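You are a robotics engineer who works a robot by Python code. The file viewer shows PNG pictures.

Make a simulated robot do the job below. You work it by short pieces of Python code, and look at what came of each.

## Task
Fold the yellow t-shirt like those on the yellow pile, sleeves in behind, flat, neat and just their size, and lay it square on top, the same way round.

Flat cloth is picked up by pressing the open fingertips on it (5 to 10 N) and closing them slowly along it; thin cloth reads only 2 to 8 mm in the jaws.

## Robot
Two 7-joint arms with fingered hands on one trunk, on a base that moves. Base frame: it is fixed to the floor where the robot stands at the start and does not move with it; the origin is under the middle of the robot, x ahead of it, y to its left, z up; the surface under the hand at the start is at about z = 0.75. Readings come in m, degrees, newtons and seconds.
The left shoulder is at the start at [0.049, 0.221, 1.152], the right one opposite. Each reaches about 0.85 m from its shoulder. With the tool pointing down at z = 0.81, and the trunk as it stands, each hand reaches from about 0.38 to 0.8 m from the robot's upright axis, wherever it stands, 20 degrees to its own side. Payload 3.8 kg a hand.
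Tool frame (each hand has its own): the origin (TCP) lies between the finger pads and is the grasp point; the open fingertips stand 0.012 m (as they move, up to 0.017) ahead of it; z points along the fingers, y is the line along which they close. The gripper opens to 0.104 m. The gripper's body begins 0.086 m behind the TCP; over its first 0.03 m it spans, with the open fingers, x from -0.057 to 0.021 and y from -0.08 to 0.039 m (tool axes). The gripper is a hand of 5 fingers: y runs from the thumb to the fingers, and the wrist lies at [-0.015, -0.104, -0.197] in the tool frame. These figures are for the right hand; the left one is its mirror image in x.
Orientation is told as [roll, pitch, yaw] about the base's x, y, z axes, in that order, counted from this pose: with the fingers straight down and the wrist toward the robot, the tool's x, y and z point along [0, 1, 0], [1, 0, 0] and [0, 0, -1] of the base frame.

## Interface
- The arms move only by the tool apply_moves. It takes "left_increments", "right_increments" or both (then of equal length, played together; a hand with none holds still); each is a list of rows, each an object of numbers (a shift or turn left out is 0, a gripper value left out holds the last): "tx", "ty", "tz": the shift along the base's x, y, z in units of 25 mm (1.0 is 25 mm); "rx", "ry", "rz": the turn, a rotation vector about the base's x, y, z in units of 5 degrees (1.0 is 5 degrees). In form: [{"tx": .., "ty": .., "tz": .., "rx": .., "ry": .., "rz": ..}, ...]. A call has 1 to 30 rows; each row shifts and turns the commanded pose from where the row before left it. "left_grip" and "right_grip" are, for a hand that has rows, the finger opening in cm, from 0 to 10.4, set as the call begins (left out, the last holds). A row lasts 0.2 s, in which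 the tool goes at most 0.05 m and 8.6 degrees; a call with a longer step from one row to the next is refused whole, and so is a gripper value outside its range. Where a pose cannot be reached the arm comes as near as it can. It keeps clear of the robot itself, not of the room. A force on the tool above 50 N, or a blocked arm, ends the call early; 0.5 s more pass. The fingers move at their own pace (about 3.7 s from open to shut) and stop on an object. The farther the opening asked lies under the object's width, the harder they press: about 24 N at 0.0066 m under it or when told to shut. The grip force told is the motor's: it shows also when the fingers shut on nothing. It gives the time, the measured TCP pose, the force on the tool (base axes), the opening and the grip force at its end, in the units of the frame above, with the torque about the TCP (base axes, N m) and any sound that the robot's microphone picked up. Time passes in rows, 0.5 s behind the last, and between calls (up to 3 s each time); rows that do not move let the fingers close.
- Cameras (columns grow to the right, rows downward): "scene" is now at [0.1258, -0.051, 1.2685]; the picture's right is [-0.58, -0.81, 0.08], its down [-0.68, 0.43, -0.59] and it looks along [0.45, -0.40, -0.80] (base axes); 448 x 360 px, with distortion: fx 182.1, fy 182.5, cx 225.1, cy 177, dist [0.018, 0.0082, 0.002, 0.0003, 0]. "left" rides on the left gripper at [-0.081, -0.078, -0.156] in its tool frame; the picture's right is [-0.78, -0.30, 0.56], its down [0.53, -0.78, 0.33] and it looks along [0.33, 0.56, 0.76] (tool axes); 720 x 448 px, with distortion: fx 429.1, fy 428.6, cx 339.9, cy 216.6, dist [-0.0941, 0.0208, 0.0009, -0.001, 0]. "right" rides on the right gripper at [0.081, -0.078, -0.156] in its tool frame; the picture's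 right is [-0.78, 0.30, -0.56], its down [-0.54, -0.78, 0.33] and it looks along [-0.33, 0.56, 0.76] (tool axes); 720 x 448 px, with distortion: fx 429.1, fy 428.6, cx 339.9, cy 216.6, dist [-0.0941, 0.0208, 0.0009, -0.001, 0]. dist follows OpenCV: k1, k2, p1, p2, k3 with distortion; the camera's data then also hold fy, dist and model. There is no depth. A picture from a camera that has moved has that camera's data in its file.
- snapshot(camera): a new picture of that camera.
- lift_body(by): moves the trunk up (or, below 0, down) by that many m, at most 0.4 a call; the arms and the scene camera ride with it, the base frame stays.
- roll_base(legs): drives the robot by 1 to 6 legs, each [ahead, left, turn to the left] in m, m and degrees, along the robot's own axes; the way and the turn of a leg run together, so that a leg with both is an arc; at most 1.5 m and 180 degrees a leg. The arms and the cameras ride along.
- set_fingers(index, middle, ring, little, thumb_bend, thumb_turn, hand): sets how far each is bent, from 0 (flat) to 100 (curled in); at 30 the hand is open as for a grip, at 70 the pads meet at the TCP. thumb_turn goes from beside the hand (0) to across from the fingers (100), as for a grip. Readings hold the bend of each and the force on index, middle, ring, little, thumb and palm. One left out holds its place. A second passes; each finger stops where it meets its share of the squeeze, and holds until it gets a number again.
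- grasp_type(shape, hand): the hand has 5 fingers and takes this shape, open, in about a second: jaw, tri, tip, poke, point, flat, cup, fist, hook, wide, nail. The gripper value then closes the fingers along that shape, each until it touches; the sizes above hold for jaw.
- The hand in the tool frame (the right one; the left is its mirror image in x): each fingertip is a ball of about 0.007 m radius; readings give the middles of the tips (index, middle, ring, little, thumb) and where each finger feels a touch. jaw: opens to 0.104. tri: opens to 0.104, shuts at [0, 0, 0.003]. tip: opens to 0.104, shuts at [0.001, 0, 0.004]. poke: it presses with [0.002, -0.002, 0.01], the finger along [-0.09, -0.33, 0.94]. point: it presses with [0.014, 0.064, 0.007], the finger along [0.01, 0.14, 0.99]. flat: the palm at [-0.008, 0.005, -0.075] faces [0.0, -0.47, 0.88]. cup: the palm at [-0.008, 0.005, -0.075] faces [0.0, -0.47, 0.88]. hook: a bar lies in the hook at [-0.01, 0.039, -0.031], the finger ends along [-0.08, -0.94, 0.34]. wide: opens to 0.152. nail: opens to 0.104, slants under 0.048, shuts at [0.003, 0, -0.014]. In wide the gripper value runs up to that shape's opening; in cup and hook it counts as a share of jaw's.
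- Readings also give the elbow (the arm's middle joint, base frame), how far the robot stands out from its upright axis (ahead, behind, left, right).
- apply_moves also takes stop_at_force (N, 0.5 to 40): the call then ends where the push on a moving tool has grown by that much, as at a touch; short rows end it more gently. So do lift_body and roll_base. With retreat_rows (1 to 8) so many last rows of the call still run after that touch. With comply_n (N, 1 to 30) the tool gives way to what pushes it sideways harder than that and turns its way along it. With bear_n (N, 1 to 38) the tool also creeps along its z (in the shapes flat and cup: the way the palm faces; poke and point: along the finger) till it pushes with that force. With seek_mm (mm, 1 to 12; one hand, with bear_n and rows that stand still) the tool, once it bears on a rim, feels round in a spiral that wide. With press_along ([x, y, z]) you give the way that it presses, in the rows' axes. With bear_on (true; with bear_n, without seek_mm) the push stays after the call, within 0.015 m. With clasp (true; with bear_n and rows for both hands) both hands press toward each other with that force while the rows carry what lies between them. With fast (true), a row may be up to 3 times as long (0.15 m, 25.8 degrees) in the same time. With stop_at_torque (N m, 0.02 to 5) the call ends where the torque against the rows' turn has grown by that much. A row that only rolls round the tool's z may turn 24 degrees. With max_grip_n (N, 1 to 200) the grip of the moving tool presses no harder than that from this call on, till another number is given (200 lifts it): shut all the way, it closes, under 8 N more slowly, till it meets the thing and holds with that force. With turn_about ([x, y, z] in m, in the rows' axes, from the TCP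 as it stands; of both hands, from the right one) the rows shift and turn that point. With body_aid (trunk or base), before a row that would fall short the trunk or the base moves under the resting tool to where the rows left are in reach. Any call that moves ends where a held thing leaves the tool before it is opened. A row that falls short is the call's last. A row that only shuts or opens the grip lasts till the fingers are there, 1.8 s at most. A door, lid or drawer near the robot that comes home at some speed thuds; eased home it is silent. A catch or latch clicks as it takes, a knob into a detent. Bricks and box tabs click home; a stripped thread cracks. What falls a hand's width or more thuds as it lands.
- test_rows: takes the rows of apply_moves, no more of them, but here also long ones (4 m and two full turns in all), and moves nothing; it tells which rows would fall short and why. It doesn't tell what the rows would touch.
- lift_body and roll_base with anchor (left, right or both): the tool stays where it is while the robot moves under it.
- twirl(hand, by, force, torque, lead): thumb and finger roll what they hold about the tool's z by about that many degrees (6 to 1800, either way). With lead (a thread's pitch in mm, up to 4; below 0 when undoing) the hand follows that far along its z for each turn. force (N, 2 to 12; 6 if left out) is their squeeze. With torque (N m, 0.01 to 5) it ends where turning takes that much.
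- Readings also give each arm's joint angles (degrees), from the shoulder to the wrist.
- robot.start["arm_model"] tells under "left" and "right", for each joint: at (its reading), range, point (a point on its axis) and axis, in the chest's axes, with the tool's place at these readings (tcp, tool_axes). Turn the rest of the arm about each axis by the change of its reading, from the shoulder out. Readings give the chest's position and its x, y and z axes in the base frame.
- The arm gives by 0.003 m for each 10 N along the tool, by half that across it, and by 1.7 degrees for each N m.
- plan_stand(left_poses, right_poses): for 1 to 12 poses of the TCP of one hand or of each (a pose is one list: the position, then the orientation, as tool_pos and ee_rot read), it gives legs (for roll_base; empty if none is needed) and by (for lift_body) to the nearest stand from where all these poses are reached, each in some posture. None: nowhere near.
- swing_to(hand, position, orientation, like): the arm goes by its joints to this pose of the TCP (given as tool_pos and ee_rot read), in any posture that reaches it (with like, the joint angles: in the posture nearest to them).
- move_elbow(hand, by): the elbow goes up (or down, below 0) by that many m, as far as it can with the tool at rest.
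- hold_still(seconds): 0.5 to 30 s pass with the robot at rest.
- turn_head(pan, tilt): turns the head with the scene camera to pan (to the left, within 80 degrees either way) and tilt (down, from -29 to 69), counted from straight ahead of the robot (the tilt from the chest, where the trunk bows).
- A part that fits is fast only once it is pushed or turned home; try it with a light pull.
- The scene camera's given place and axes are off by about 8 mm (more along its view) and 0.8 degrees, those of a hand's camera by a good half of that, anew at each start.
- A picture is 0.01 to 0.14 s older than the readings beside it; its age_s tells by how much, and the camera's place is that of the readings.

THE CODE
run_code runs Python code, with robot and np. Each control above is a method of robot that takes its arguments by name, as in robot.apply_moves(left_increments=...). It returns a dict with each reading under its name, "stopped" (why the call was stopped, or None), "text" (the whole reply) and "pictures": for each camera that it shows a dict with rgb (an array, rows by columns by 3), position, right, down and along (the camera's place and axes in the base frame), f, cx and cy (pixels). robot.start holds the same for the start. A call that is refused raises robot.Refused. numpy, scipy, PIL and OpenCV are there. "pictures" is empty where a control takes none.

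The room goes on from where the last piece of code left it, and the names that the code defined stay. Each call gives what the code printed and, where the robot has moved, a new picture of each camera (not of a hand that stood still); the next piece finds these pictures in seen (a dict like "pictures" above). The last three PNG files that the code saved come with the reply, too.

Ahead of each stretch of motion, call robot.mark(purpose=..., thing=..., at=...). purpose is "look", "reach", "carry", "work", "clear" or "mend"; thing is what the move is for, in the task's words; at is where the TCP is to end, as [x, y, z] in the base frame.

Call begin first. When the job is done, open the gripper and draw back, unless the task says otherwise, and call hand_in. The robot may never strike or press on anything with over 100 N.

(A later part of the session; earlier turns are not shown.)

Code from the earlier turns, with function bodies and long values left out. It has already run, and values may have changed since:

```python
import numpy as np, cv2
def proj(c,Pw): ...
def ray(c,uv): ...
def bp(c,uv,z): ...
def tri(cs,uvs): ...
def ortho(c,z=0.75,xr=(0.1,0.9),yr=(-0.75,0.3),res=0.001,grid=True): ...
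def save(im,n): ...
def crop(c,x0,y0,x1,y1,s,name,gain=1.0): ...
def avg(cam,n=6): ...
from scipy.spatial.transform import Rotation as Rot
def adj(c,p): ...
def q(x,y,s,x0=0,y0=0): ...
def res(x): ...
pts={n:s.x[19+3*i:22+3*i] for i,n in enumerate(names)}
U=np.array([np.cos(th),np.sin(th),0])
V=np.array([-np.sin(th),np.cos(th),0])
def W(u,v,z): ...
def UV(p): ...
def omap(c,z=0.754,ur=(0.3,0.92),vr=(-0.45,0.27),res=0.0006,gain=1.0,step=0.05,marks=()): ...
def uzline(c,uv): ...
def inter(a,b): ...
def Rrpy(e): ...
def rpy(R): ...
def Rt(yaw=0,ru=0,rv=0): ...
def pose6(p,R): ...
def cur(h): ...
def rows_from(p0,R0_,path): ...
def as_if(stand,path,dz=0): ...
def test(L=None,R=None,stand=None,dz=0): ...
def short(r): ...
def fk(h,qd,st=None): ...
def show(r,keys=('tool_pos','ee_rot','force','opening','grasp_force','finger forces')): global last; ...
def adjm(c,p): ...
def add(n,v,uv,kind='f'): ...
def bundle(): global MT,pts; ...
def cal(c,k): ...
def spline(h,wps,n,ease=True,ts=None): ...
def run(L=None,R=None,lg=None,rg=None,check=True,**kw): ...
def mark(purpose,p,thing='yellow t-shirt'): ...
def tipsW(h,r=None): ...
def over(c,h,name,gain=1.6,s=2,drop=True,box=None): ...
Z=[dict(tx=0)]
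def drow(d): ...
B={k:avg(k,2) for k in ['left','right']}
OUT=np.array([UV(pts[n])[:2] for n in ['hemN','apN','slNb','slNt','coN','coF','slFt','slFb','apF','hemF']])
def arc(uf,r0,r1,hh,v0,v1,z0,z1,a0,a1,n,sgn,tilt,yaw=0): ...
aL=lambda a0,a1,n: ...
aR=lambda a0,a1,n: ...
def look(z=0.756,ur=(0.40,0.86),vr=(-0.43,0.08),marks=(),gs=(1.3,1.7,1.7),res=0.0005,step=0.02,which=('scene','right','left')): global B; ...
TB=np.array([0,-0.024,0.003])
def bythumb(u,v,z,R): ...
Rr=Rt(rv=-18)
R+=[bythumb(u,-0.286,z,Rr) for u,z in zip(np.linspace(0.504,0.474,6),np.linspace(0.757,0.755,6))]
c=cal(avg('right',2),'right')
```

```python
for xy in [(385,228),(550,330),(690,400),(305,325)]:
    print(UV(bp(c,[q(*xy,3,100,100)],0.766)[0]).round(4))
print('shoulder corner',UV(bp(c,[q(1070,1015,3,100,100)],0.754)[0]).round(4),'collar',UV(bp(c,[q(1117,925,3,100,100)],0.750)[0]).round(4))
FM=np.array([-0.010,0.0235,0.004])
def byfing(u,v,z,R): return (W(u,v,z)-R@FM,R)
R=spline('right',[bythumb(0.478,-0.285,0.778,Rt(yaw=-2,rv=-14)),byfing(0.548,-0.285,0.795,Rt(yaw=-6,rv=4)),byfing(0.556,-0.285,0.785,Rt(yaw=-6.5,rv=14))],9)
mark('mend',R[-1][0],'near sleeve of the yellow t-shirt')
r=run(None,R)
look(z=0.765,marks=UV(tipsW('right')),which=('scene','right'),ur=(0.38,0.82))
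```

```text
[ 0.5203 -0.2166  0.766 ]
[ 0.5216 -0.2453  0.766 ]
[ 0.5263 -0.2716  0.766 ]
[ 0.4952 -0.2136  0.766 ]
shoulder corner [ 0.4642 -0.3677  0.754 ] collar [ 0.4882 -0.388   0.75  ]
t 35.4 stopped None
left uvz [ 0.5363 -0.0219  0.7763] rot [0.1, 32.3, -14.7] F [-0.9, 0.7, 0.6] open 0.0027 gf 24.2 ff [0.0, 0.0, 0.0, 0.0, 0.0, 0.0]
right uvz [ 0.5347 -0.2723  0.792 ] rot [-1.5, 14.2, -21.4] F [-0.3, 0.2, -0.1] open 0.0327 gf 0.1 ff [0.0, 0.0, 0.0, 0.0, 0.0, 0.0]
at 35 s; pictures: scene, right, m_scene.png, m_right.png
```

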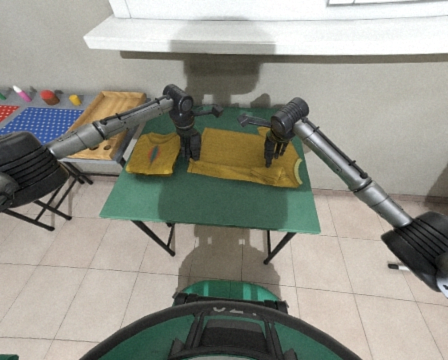

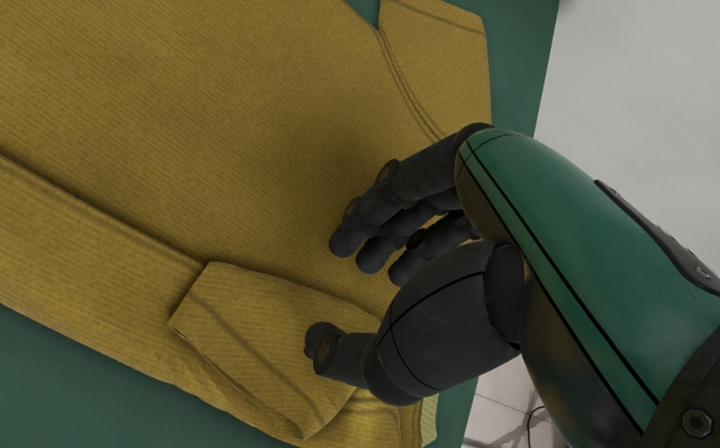

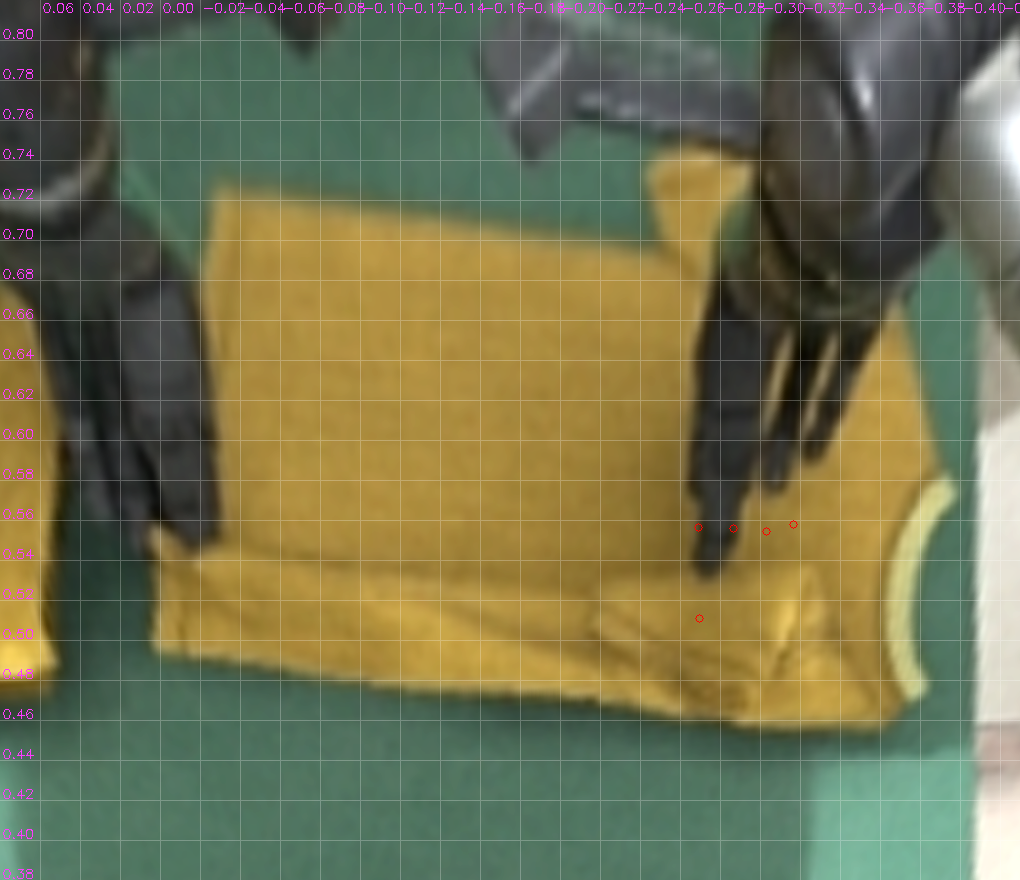

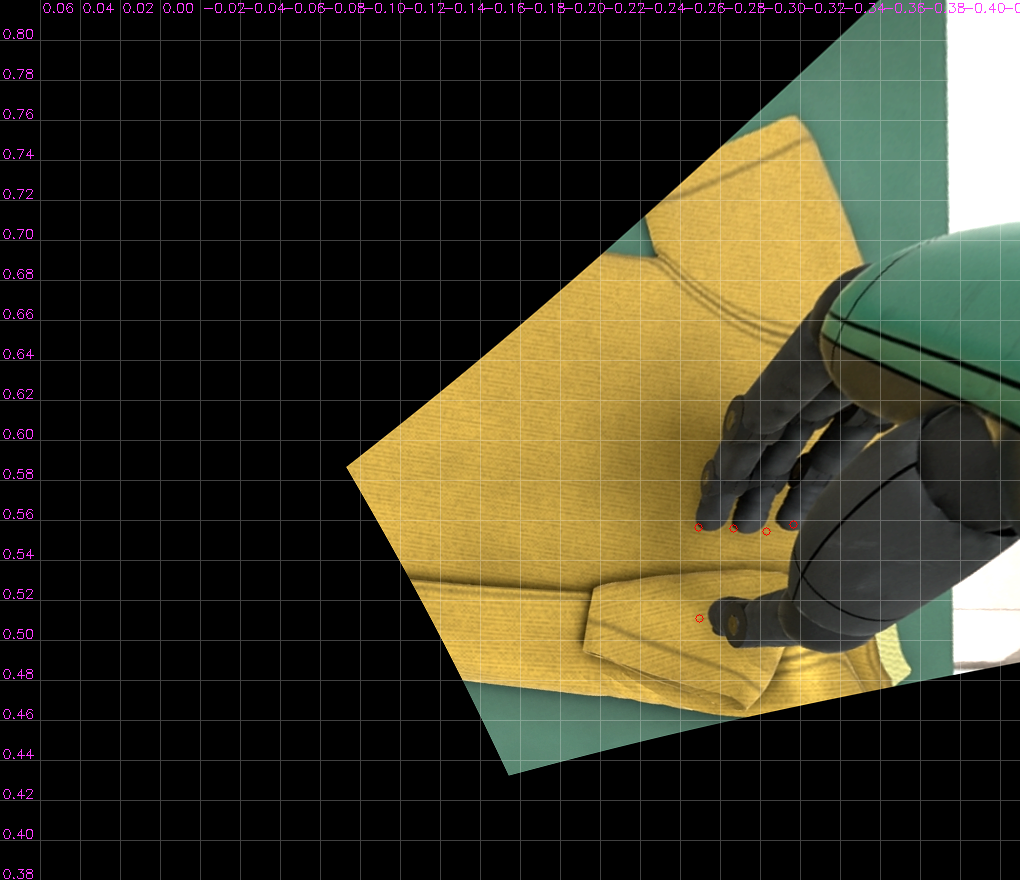

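```python
Rr=Rt(yaw=-4,rv=14)
R=[byfing(0.552,-0.285,0.776,Rr),byfing(0.549,-0.285,0.767,Rr),byfing(0.546,-0.285,0.7605,Rr)]+[byfing(u,-0.285+0.08*(0.546-u),0.7597,Rr) for u in np.linspace(0.539,0.490,8)]
L=[cur('left')]*3+spline('left',[(W(0.522,-0.022,0.787),Rt(rv=24)),(W(0.503,-0.022,0.791),Rt(rv=16))],8)
mark('mend',R[-1][0],'near sleeve of the yellow t-shirt')
r=run(L,R)
look(z=0.756,marks=UV(tipsW('right')),which=('scene','right'),ur=(0.36,0.80))
```

```text
t 38.1 stopped None
left uvz [ 0.5029 -0.0214  0.7908] rot [0.4, 15.9, -14.5] F [-0.3, 0.6, 0.1] open 0.0027 gf 23.9 ff [0.1, 0.1, 0.0, 0.1, 0.0, 0.1]
right uvz [ 0.4693 -0.2701  0.7688] rot [-1.3, 13.8, -19.2] F [0.0, 0.2, -0.2] open 0.0327 gf 0.2 ff [0.0, 0.0, 0.1, 0.0, 0.0, 0.0]
at 38 s; pictures: scene, right, left, m_scene.png, m_right.png
```

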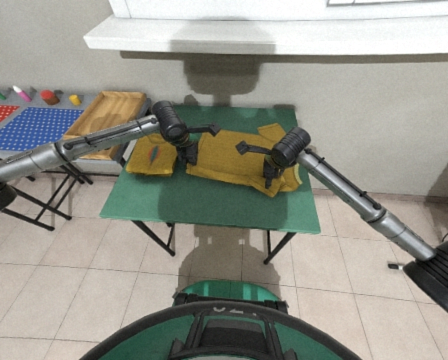

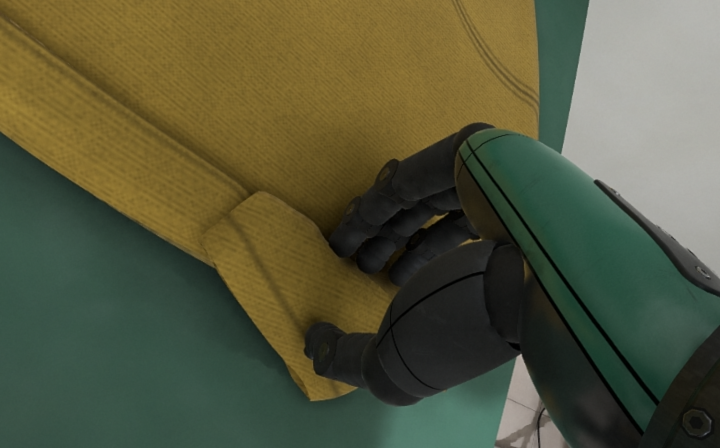

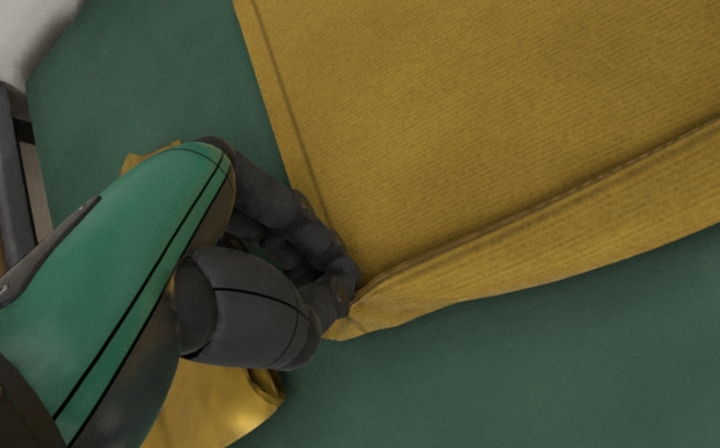

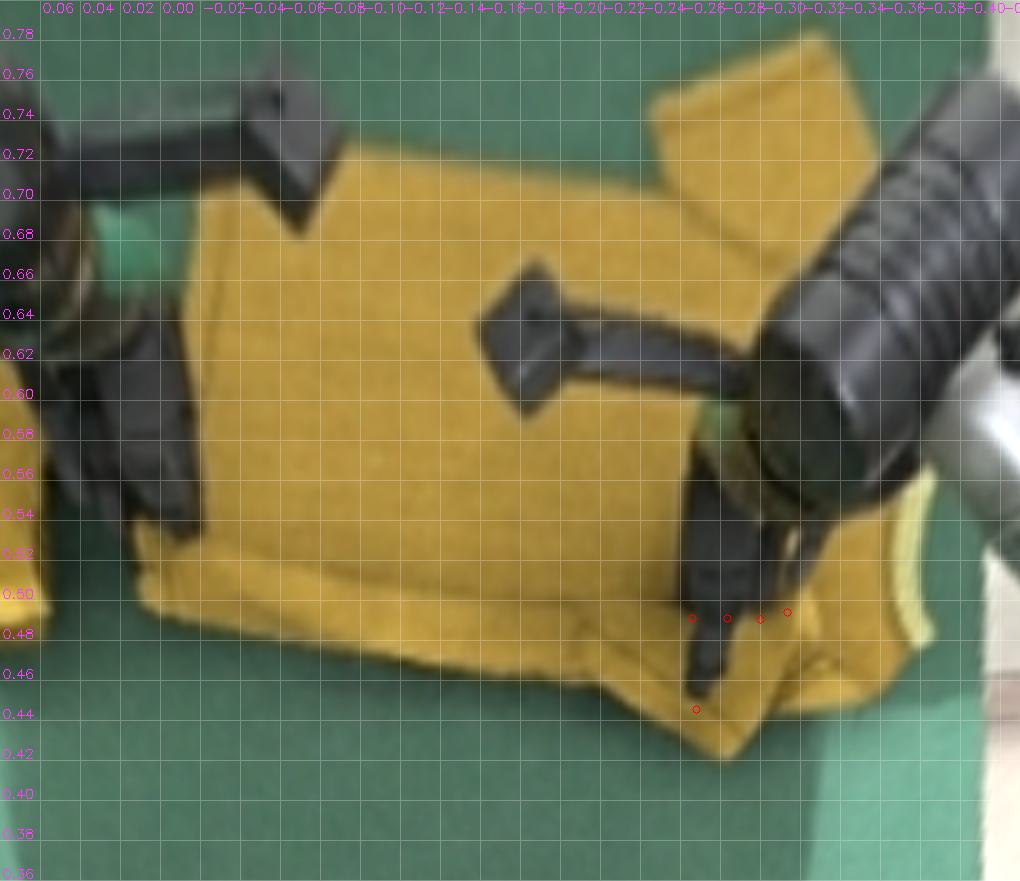

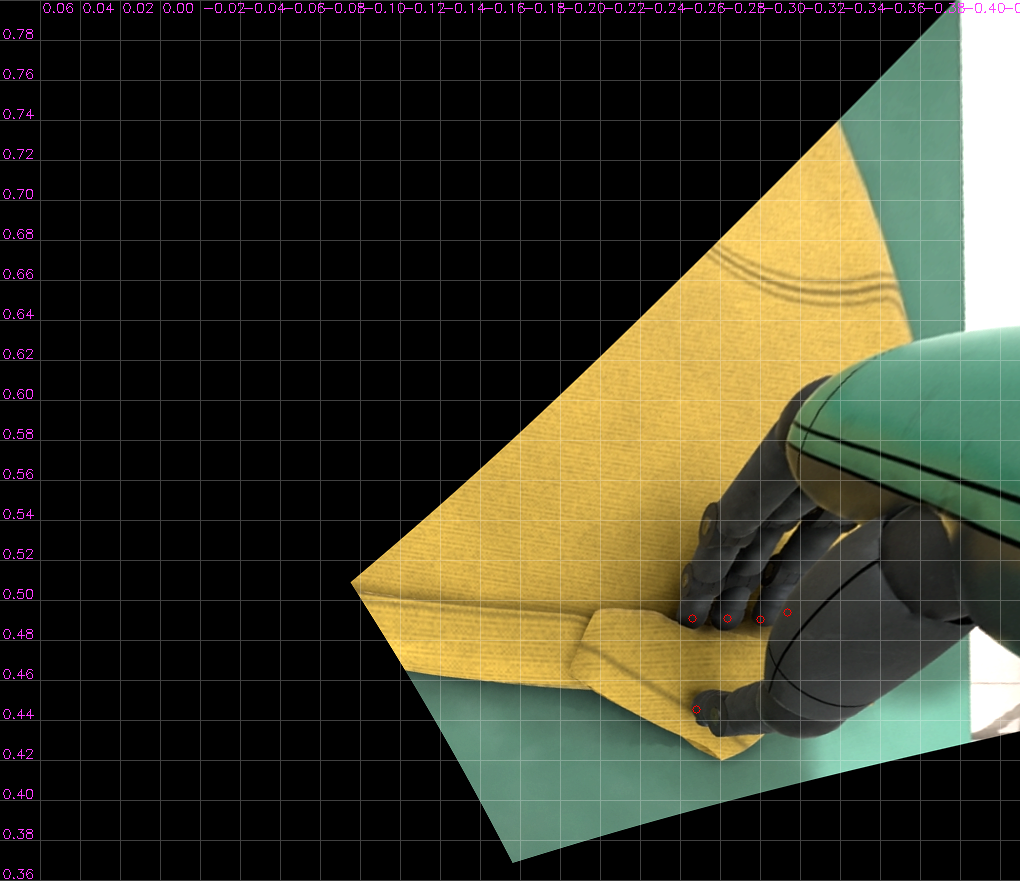

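```python
R=[byfing(u,-0.285+0.10*(0.546-u)-0.001,0.7597,Rr) for u in np.linspace(0.483,0.428,8)]
L=spline('left',[(W(0.490,-0.021,0.787),Rt(rv=11)),(W(0.479,-0.020,0.778),Rt(rv=6))],8)
mark('mend',R[-1][0],'near sleeve of the yellow t-shirt')
r=run(L,R)
look(z=0.756,marks=UV(tipsW('right')),which=('scene','right'),ur=(0.32,0.80))
```

```text
t 40.1 stopped None
left uvz [ 0.4791 -0.0207  0.7777] rot [-0.2, 6.0, -15.1] F [-0.2, -0.1, 0.0] open 0.0027 gf 24.0 ff [0.0, 0.1, 0.0, 0.0, 0.1, 0.0]
right uvz [ 0.4068 -0.2621  0.7692] rot [-0.8, 13.9, -19.1] F [-0.2, 0.3, -0.2] open 0.0327 gf 0.0 ff [0.0, 0.0, 0.0, 0.0, 0.0, 0.0]
at 40 s; pictures: scene, right, left, m_scene.png, m_right.png
```

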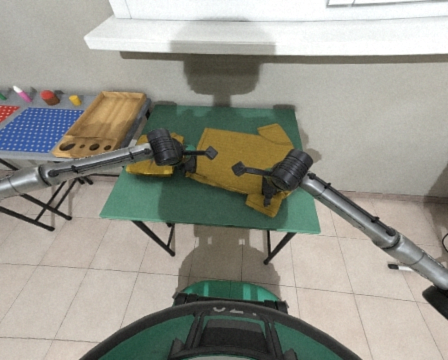

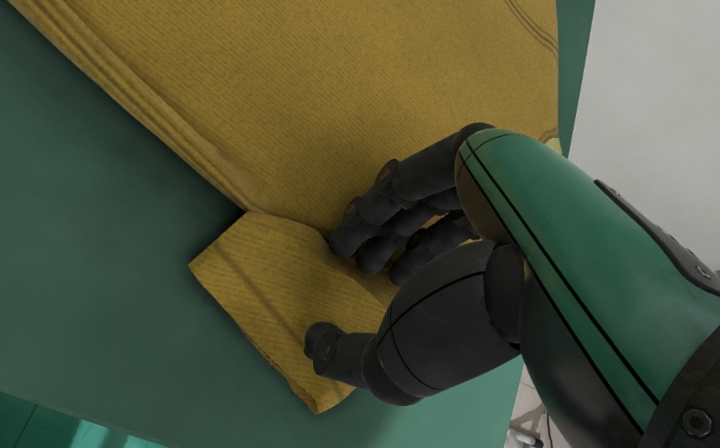

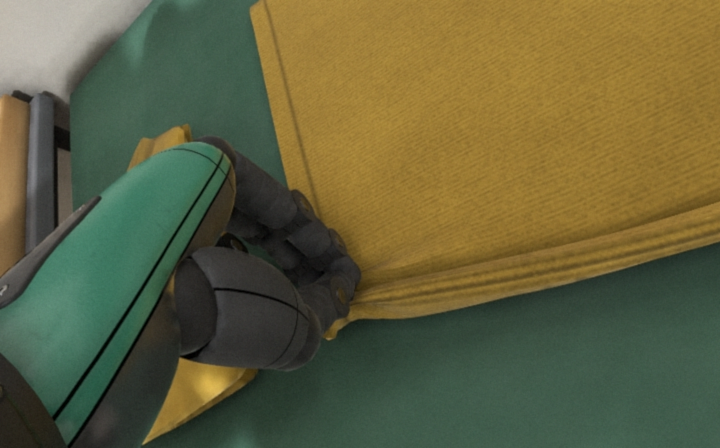

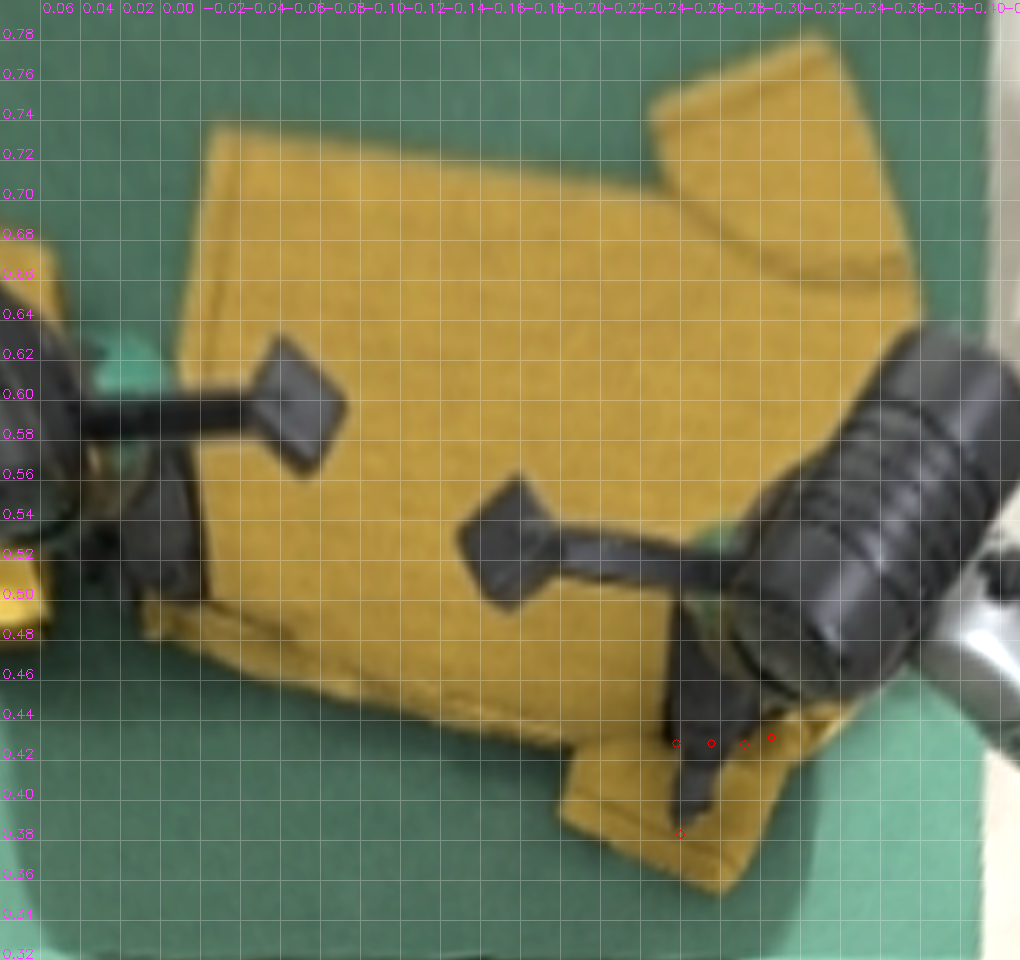

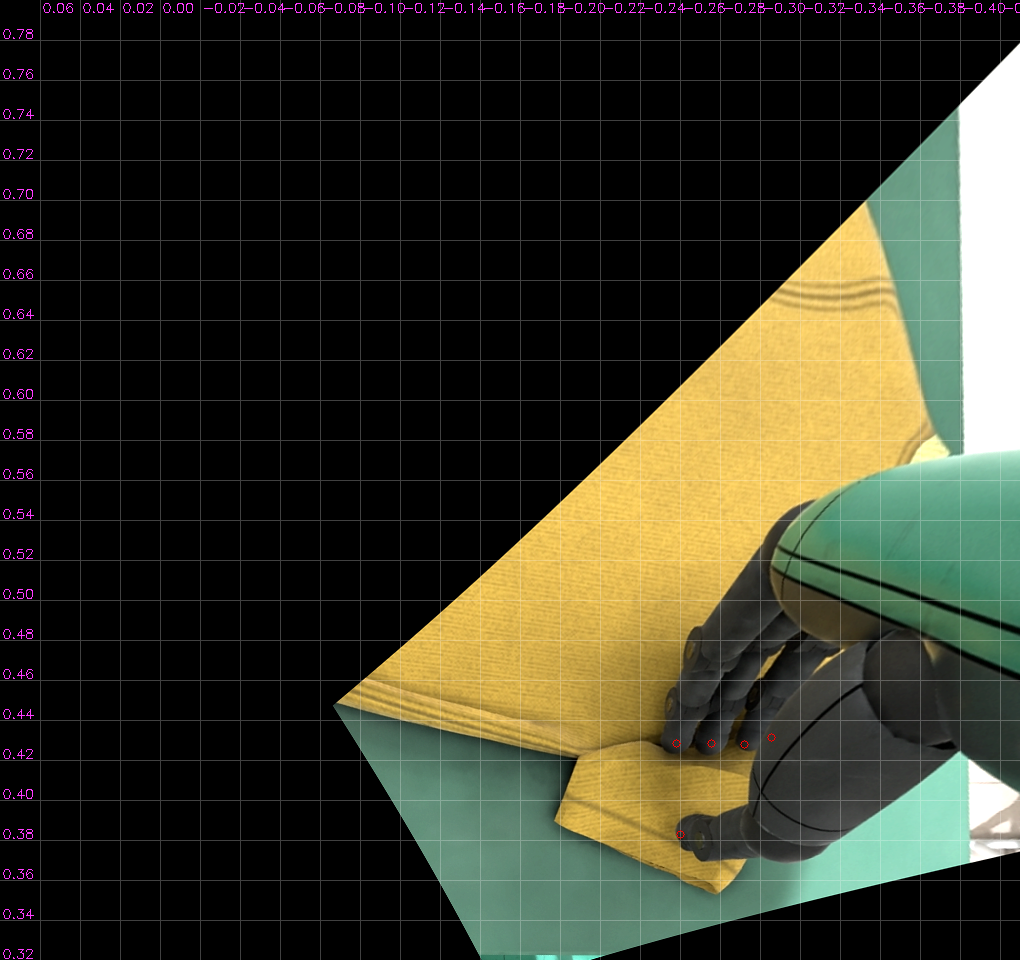

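```python
def rigid(A,Bp):
    A=np.array(A);Bp=np.array(Bp);ca,cb=A.mean(0),Bp.mean(0);H=(A-ca).T@(Bp-cb)
    a=np.arctan2(H[0,1]-H[1,0],H[0,0]+H[1,1]);Rm=np.array([[np.cos(a),-np.sin(a)],[np.sin(a),np.cos(a)]]);return np.degrees(a),Rm,cb-Rm@ca
UC=0.5955
M={n:UV(pts[n])[:2]-np.array([UC,0.0023]) for n in ['hemN','apN','slNb','slNt','coN','coF','slFt','slFb','apF','hemF']}
SA,SR,ST=rigid([M[n] for n in ['hemF','apF','slFb','slFt']],[(0.737,-0.026),(0.703,-0.254),(0.747,-0.244),(0.785,-0.329)])
def S(a,b,z): p=SR@np.array([a,b])+ST; return W(p[0],p[1],z)
def toS(p): x=UV(np.array(p)); return np.append(SR.T@(x[:2]-ST),x[2])
print(SA,ST,{n:UV(S(*M[n],0))[:2].round(3) for n in M})
print('left',toS(cur('left')[0]),'right',toS(cur('right')[0]))
R=[byfing(u,-0.285+0.10*(0.546-u)-0.001,0.7597,Rr) for u in np.linspace(0.421,0.407,3)]
R+=[byfing(0.403,-0.272,0.768,Rt(yaw=-5,rv=11)),byfing(0.396,-0.274,0.776,Rt(yaw=-6,rv=7)),byfing(0.388,-0.277,0.778,Rt(yaw=-7,rv=3)),byfing(0.383,-0.279,0.774,Rt(yaw=-8,rv=0))]
mark('mend',R[-1][0],'near sleeve of the yellow t-shirt')
r=run(None,R)
look(z=0.754,marks=UV(tipsW('right')),which=('scene','right'),ur=(0.30,0.62),vr=(-0.43,-0.1),res=0.0004)
```

```text
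-7.899243760943884 [ 0.58778361 -0.00355473] {'hemN': array([0.441, 0.018]), 'apN': array([ 0.406, -0.211]), 'slNb': array([ 0.373, -0.19 ]), 'slNt': array([ 0.31 , -0.265]), 'coN': array([ 0.482, -0.392]), 'coF': array([ 0.581, -0.406]), 'slFt': array([ 0.784, -0.332]), 'slFb': array([ 0.746, -0.243]), 'apF': array([ 0.706, -0.253]), 'hemF': array([ 0.736, -0.025])}
left [-0.10526024 -0.03196282  0.7777    ] right [-0.14368513 -0.2809954   0.7692    ]
t 41.8 stopped None
left uvz [ 0.4791 -0.0206  0.778 ] rot [-0.2, 6.0, -15.1] F [-0.2, -0.1, 0.3] open 0.0027 gf 23.7 ff [0.0, 0.1, 0.0, 0.0, 0.0, 0.0]
right uvz [ 0.3598 -0.2654  0.7785] rot [0.0, 0.2, -22.8] F [-0.1, -0.2, -0.1] open 0.0327 gf 0.1 ff [0.0, 0.0, 0.1, 0.0, 0.0, 0.0]
at 42 s; pictures: scene, right, m_scene.png, m_right.png
```

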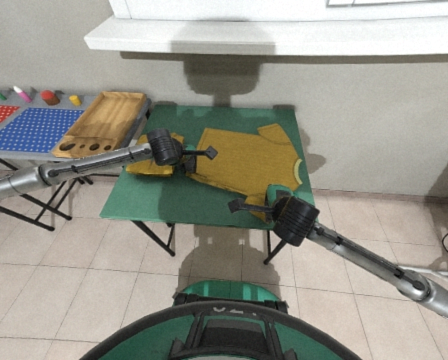

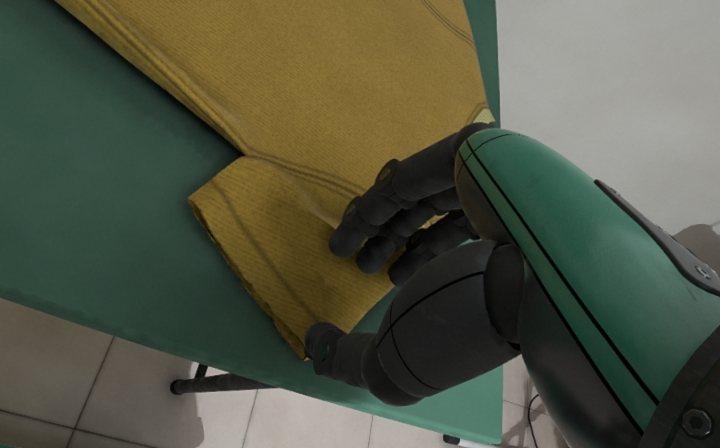

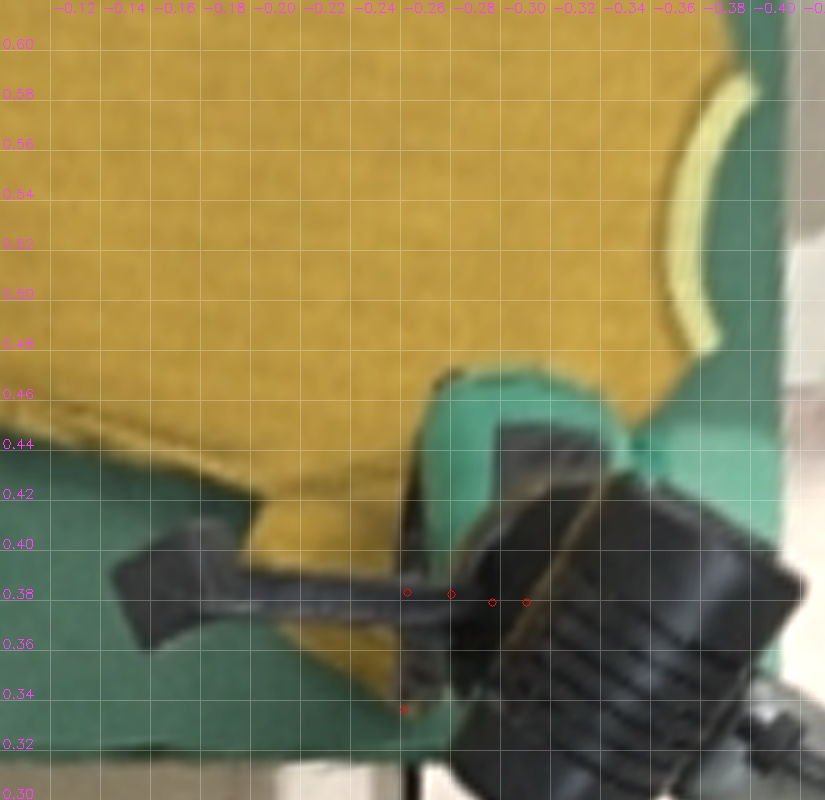

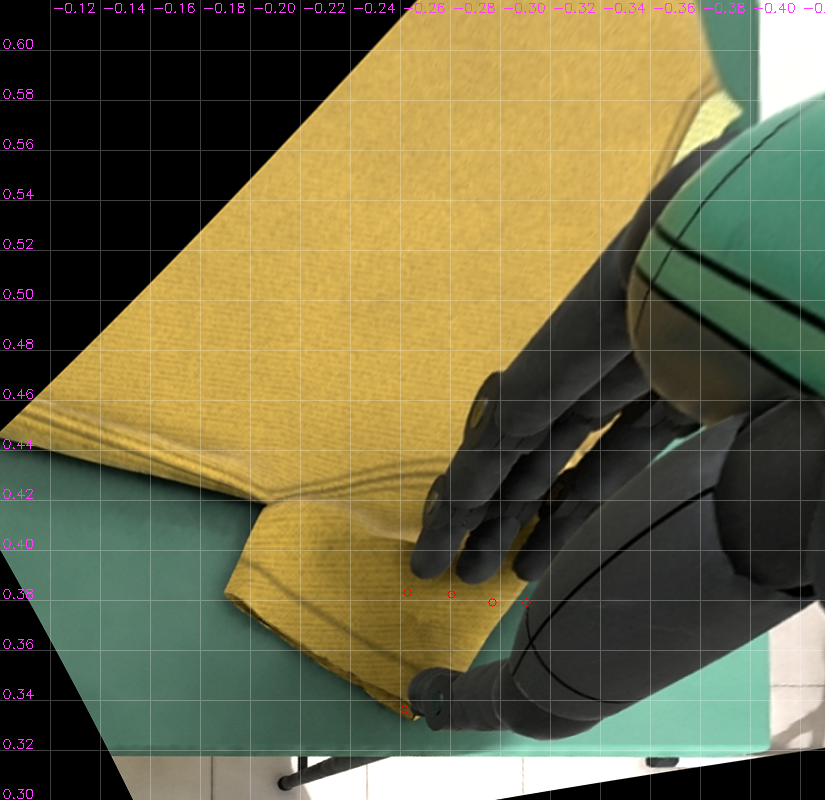

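```python
mark('mend',W(0.363,-0.266,0.759),'near sleeve of the yellow t-shirt')
r=run(None,spline('right',[(W(0.363,-0.266,0.764),Rt(yaw=-8))],3))
r=robot.apply_moves(right_increments=Z*5,bear_n=7); show(r); print(UV(tipsW('right')).round(4))
r=robot.apply_moves(right_increments=Z*8,right_grip=0,bear_n=7,max_grip_n=10); show(r)
print(r['right_fingertips'])
c=cal(avg('right',2),'right'); crop(c,160,120,460,400,3,'c2.png',2.0)
```

```text
t 42.7 stopped None
left uvz [ 0.4793 -0.0205  0.7779] rot [-0.2, 6.0, -15.1] F [0.0, 0.0, 0.0] open 0.0027 gf 24.1 ff [0.0, 0.0, 0.1, 0.0, 0.0, 0.0]
right uvz [ 0.364  -0.2664  0.7635] rot [-0.1, -0.1, -22.8] F [-0.1, 0.0, 0.0] open 0.0327 gf 0.1 ff [0.0, 0.0, 0.1, 0.0, 0.0, 0.0]
t 44.3 stopped None
left uvz [ 0.4785 -0.0204  0.778 ] rot [-0.2, 5.9, -15.1] F [-0.2, 0.0, 0.1] open 0.0027 gf 24.5 ff [0.1, 0.0, 0.0, 0.0, 0.1, 0.0]
right uvz [ 0.3641 -0.2657  0.7588] rot [0.0, -0.2, -22.8] F [-0.1, -0.3, 8.2] open 0.0304 gf 0.0 ff [0.0, 0.1, 0.0, 0.0, 0.0, 0.0]
[[ 0.3874 -0.263   0.7555]
 [ 0.3855 -0.2793  0.7545]
 [ 0.3836 -0.297   0.7594]
 [ 0.3836 -0.3106  0.7719]
 [ 0.3401 -0.2623  0.756 ]]
t 47.8 stopped None
left uvz [ 0.4786 -0.0204  0.7782] rot [-0.2, 5.9, -15.1] F [-0.2, -0.1, 0.1] open 0.0027 gf 24.4 ff [0.0, 0.0, 0.0, 0.0, 0.0, 0.0]
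right uvz [ 0.3642 -0.2657  0.7591] rot [0.0, -0.3, -22.8] F [-1.5, -0.6, 6.3] open 0.0 gf 9.4 ff [0.0, 0.0, 0.0, 0.1, 0.0, 0.0]
[[0.0067, 0.0044, 0.0045], [-0.0113, 0.0045, 0.0045], [-0.0284, -0.0014, -0.0005], [-0.0437, 0.0009, -0.0121], [-0.0005, -0.0082, 0.0036]]
at 48 s; pictures: scene, right, c2.png
```

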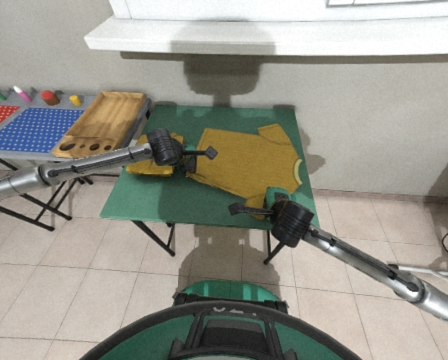

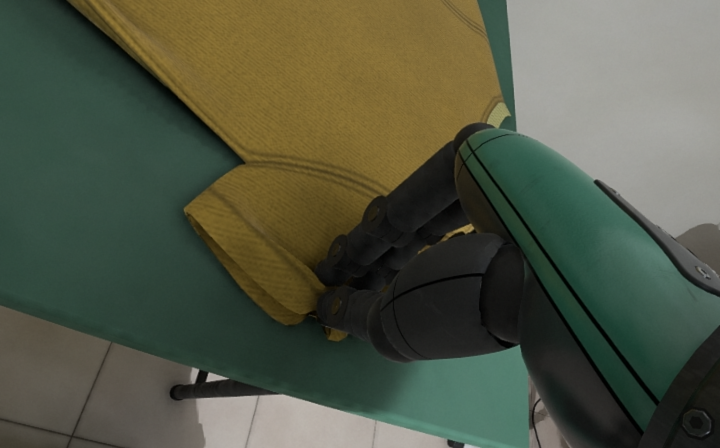

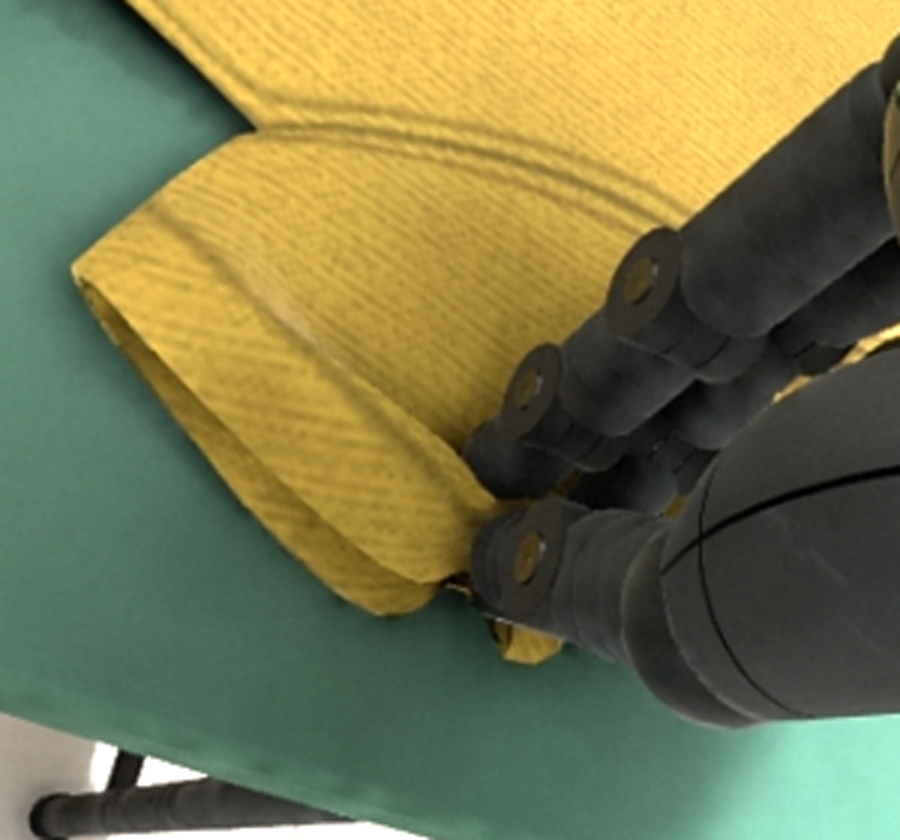

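```python
def Rs(tilt=0,yaw=0,roll=0):
    Rz=Rot.from_euler('z',SA,degrees=True).as_matrix(); return Rz@Rt(yaw=yaw,ru=roll,rv=tilt)
def sarc(af,r0,r1,hh,b0,b1,z0,z1,a0,a1,n,sgn,tilt,y0=0,y1=0):
    out=[]
    for a in np.linspace(a0,a1,n+1)[1:]:
        f=a/180; rr=r0+(r1-r0)*f
        out.append((S(af-sgn*rr*np.cos(np.radians(a)),b0+(b1-b0)*f,z0+(z1-z0)*f+hh*np.sin(np.radians(a))),Rs(tilt=sgn*tilt*f,yaw=y0+(y1-y0)*f)))
    return out
print(toS(cur('right')[0]),toS(cur('left')[0]))
aR=lambda a0,a1,n: sarc(-0.084,0.102,0.088,0.076,-0.290,-0.292,0.760,0.777,a0,a1,n,1,32)
R=aR(0,158,18)
L=spline('left',[(S(-0.098,-0.028,0.787),Rs(10,6)),(S(-0.082,-0.026,0.793),Rs(17,3)),(S(-0.064,-0.025,0.789),Rs(25,1)),(S(-0.054,-0.025,0.781),Rs(30))],18,ease=False,ts=[0,0.3,0.57,0.82,1])
mark('work',aR(0,180,1)[-1][0])
r=run(L,R)
def smap(c,z=0.754,ar=(-0.14,0.27),br=(-0.44,0.07),res=0.0005,gain=1.0,step=0.02,marks=()):
    global U,V
    Rz=Rot.from_euler('z',SA,degrees=True).as_matrix(); U0,V0=U,V; o=W(ST[0],ST[1],0)
    c=dict(c); c['position']=c['position']-o
    U,V=Rz@U0,Rz@V0
    try: im=omap(c,z=z,ur=ar,vr=br,res=res,gain=gain,step=step,marks=marks)
    finally: U,V=U0,V0
    return im
def slook(z=0.756,which=('scene','right','left'),marks=None,**kw):
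    global B
    B={k:cal(avg(k,5 if k=='scene' else 2),k) for k in which}
    if marks is None: marks=list(M.values())+[(s*0.084,b) for s in(-1,1) for b in (0,-0.1,-0.2,-0.3,-0.375)]
    for k in which: save(smap(B[k],z=z-{'scene':0,'right':0.005,'left':0.003}[k],gain=1.3 if k=='scene' else 1.7,marks=marks,**kw),f'm_{k}.png')
slook()
```

```text
[-0.1854031  -0.29039069  0.7591    ] [-0.1058227  -0.03165683  0.7782    ]
t 51.9 stopped None
left uvz [ 0.5314 -0.0215  0.7809] rot [-0.3, 30.2, -23.0] F [-1.0, 0.6, 0.4] open 0.0027 gf 23.7 ff [0.0, 0.0, 0.0, 0.0, 0.0, 0.0]
right uvz [ 0.5462 -0.2927  0.7995] rot [-0.2, 28.3, -22.9] F [-0.1, 1.0, -0.3] open 0.0 gf 10.6 ff [0.0, 0.1, 0.0, 0.1, 0.1, 0.0]
at 52 s; pictures: scene, right, left, m_scene.png, m_right.png, m_left.png
```

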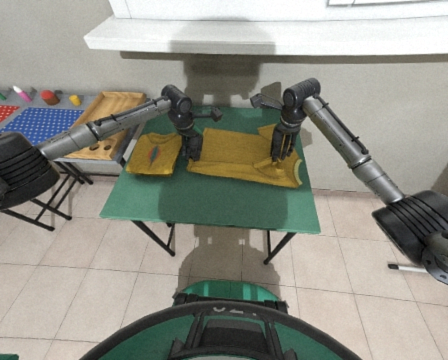

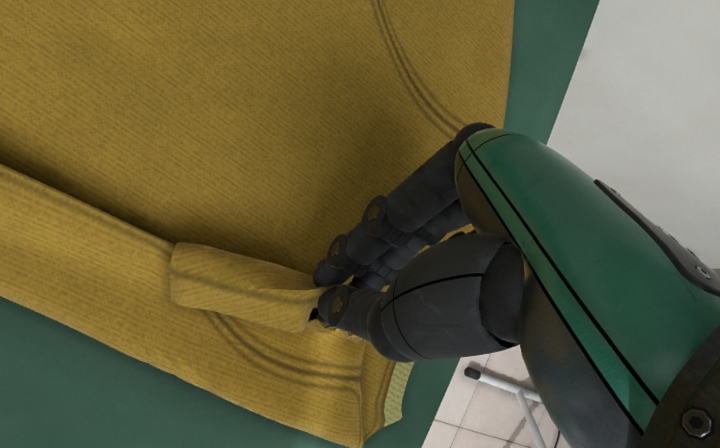

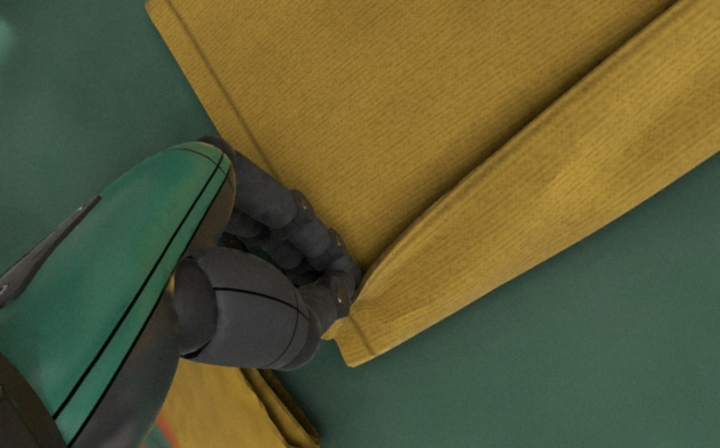

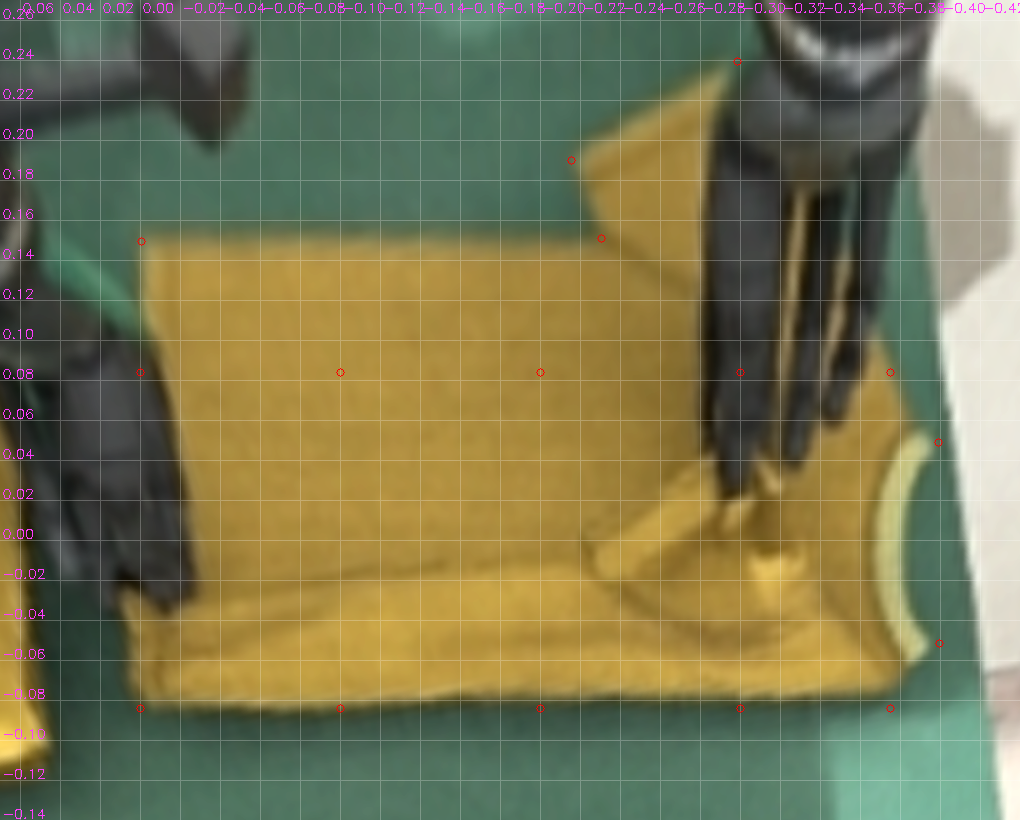

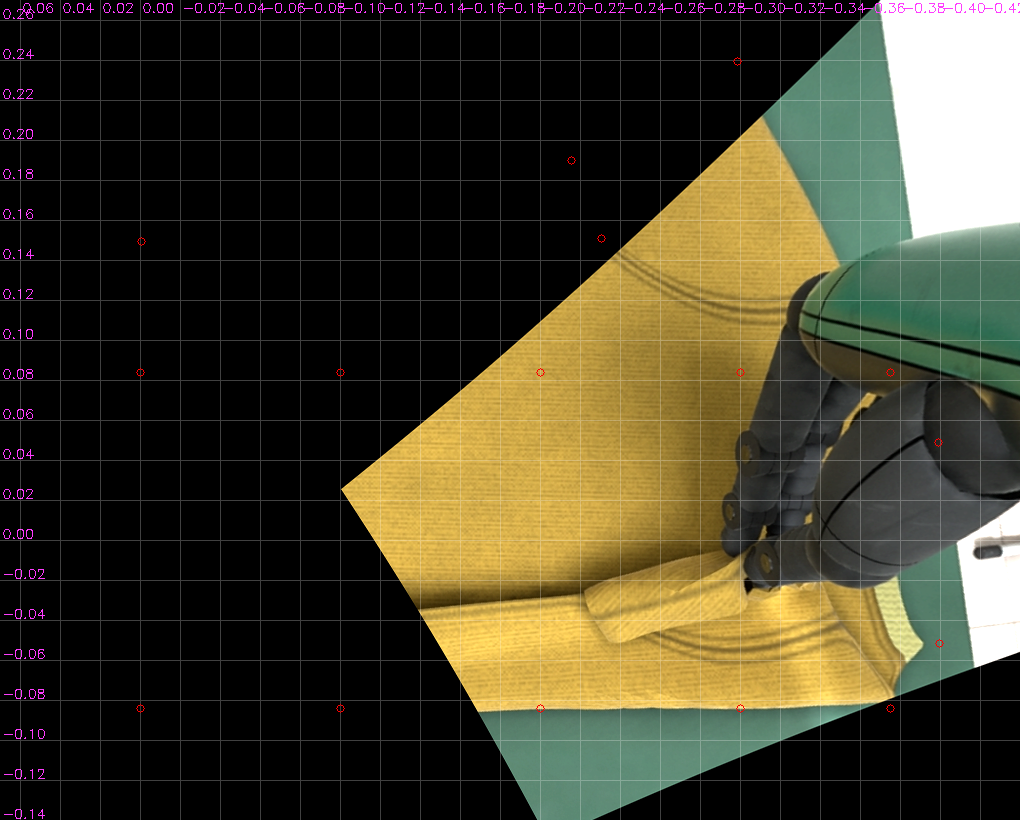

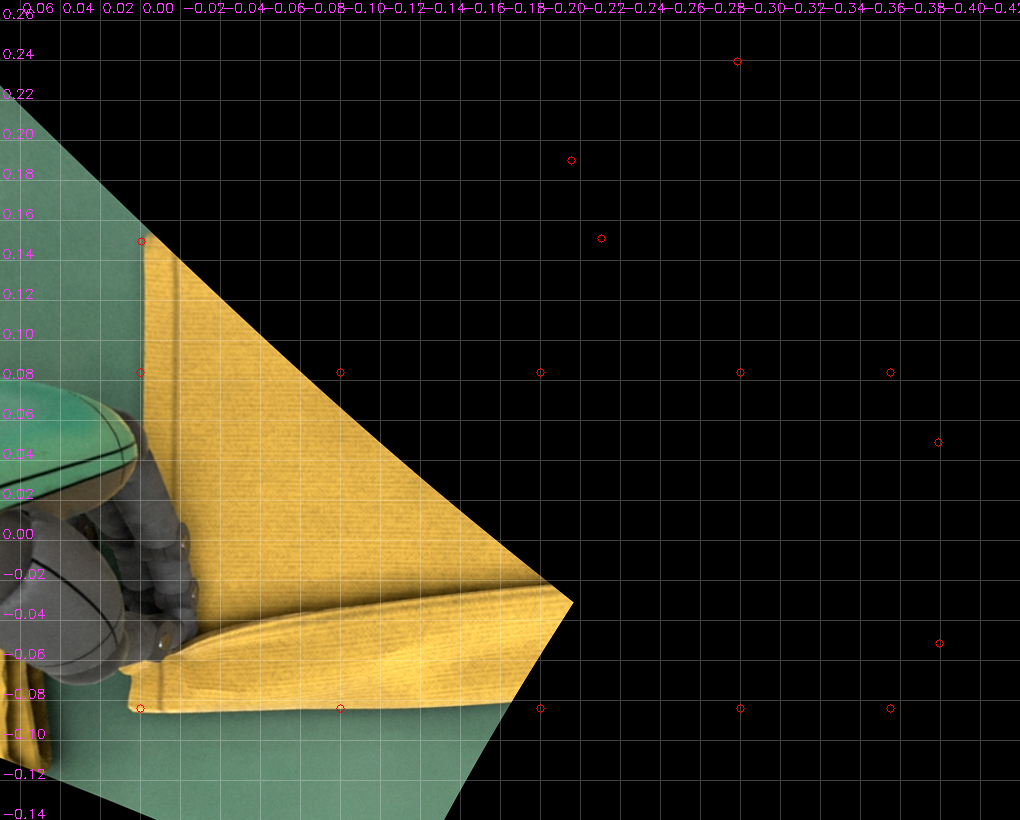

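```python
R=aR(158,180,4); R[-1]=(S(0.004,-0.292,0.775),Rs(32))
L=spline('left',[(S(-0.052,-0.029,0.775),Rs(32))],4)
r=run(L,R)
mark('clear',S(0.014,-0.292,0.777))
r=run(spline('left',[(S(-0.044,-0.029,0.778),Rs(26))],5,ease=False),spline('right',[(S(0.012,-0.292,0.777),Rs(26))],5,ease=False),2.8,2.8)
slook()
```

```text
t 53.7 stopped None
left uvz [ 0.5325 -0.0245  0.7748] rot [0.5, 31.8, -22.5] F [-1.0, 0.6, 0.6] open 0.0027 gf 23.5 ff [0.0, 0.0, 0.2, 0.0, 0.0, 0.1]
right uvz [ 0.5519 -0.293   0.7752] rot [0.0, 31.9, -22.7] F [0.0, 1.0, -0.5] open 0.0 gf 10.2 ff [0.1, 0.0, 0.0, 0.1, 0.0, 0.1]
t 55.3 stopped None
left uvz [ 0.5397 -0.0268  0.7786] rot [0.0, 25.9, -22.8] F [-0.9, 0.7, 0.3] open 0.0258 gf 0.1 ff [0.1, 0.0, 0.0, 0.0, 0.1, 0.1]
right uvz [ 0.5604 -0.2947  0.7772] rot [0.0, 26.1, -23.2] F [0.1, 0.9, -0.4] open 0.0293 gf 0.0 ff [0.0, 0.0, 0.1, 0.1, 0.0, 0.0]
at 55 s; pictures: scene, right, left, m_scene.png, m_right.png, m_left.png
```

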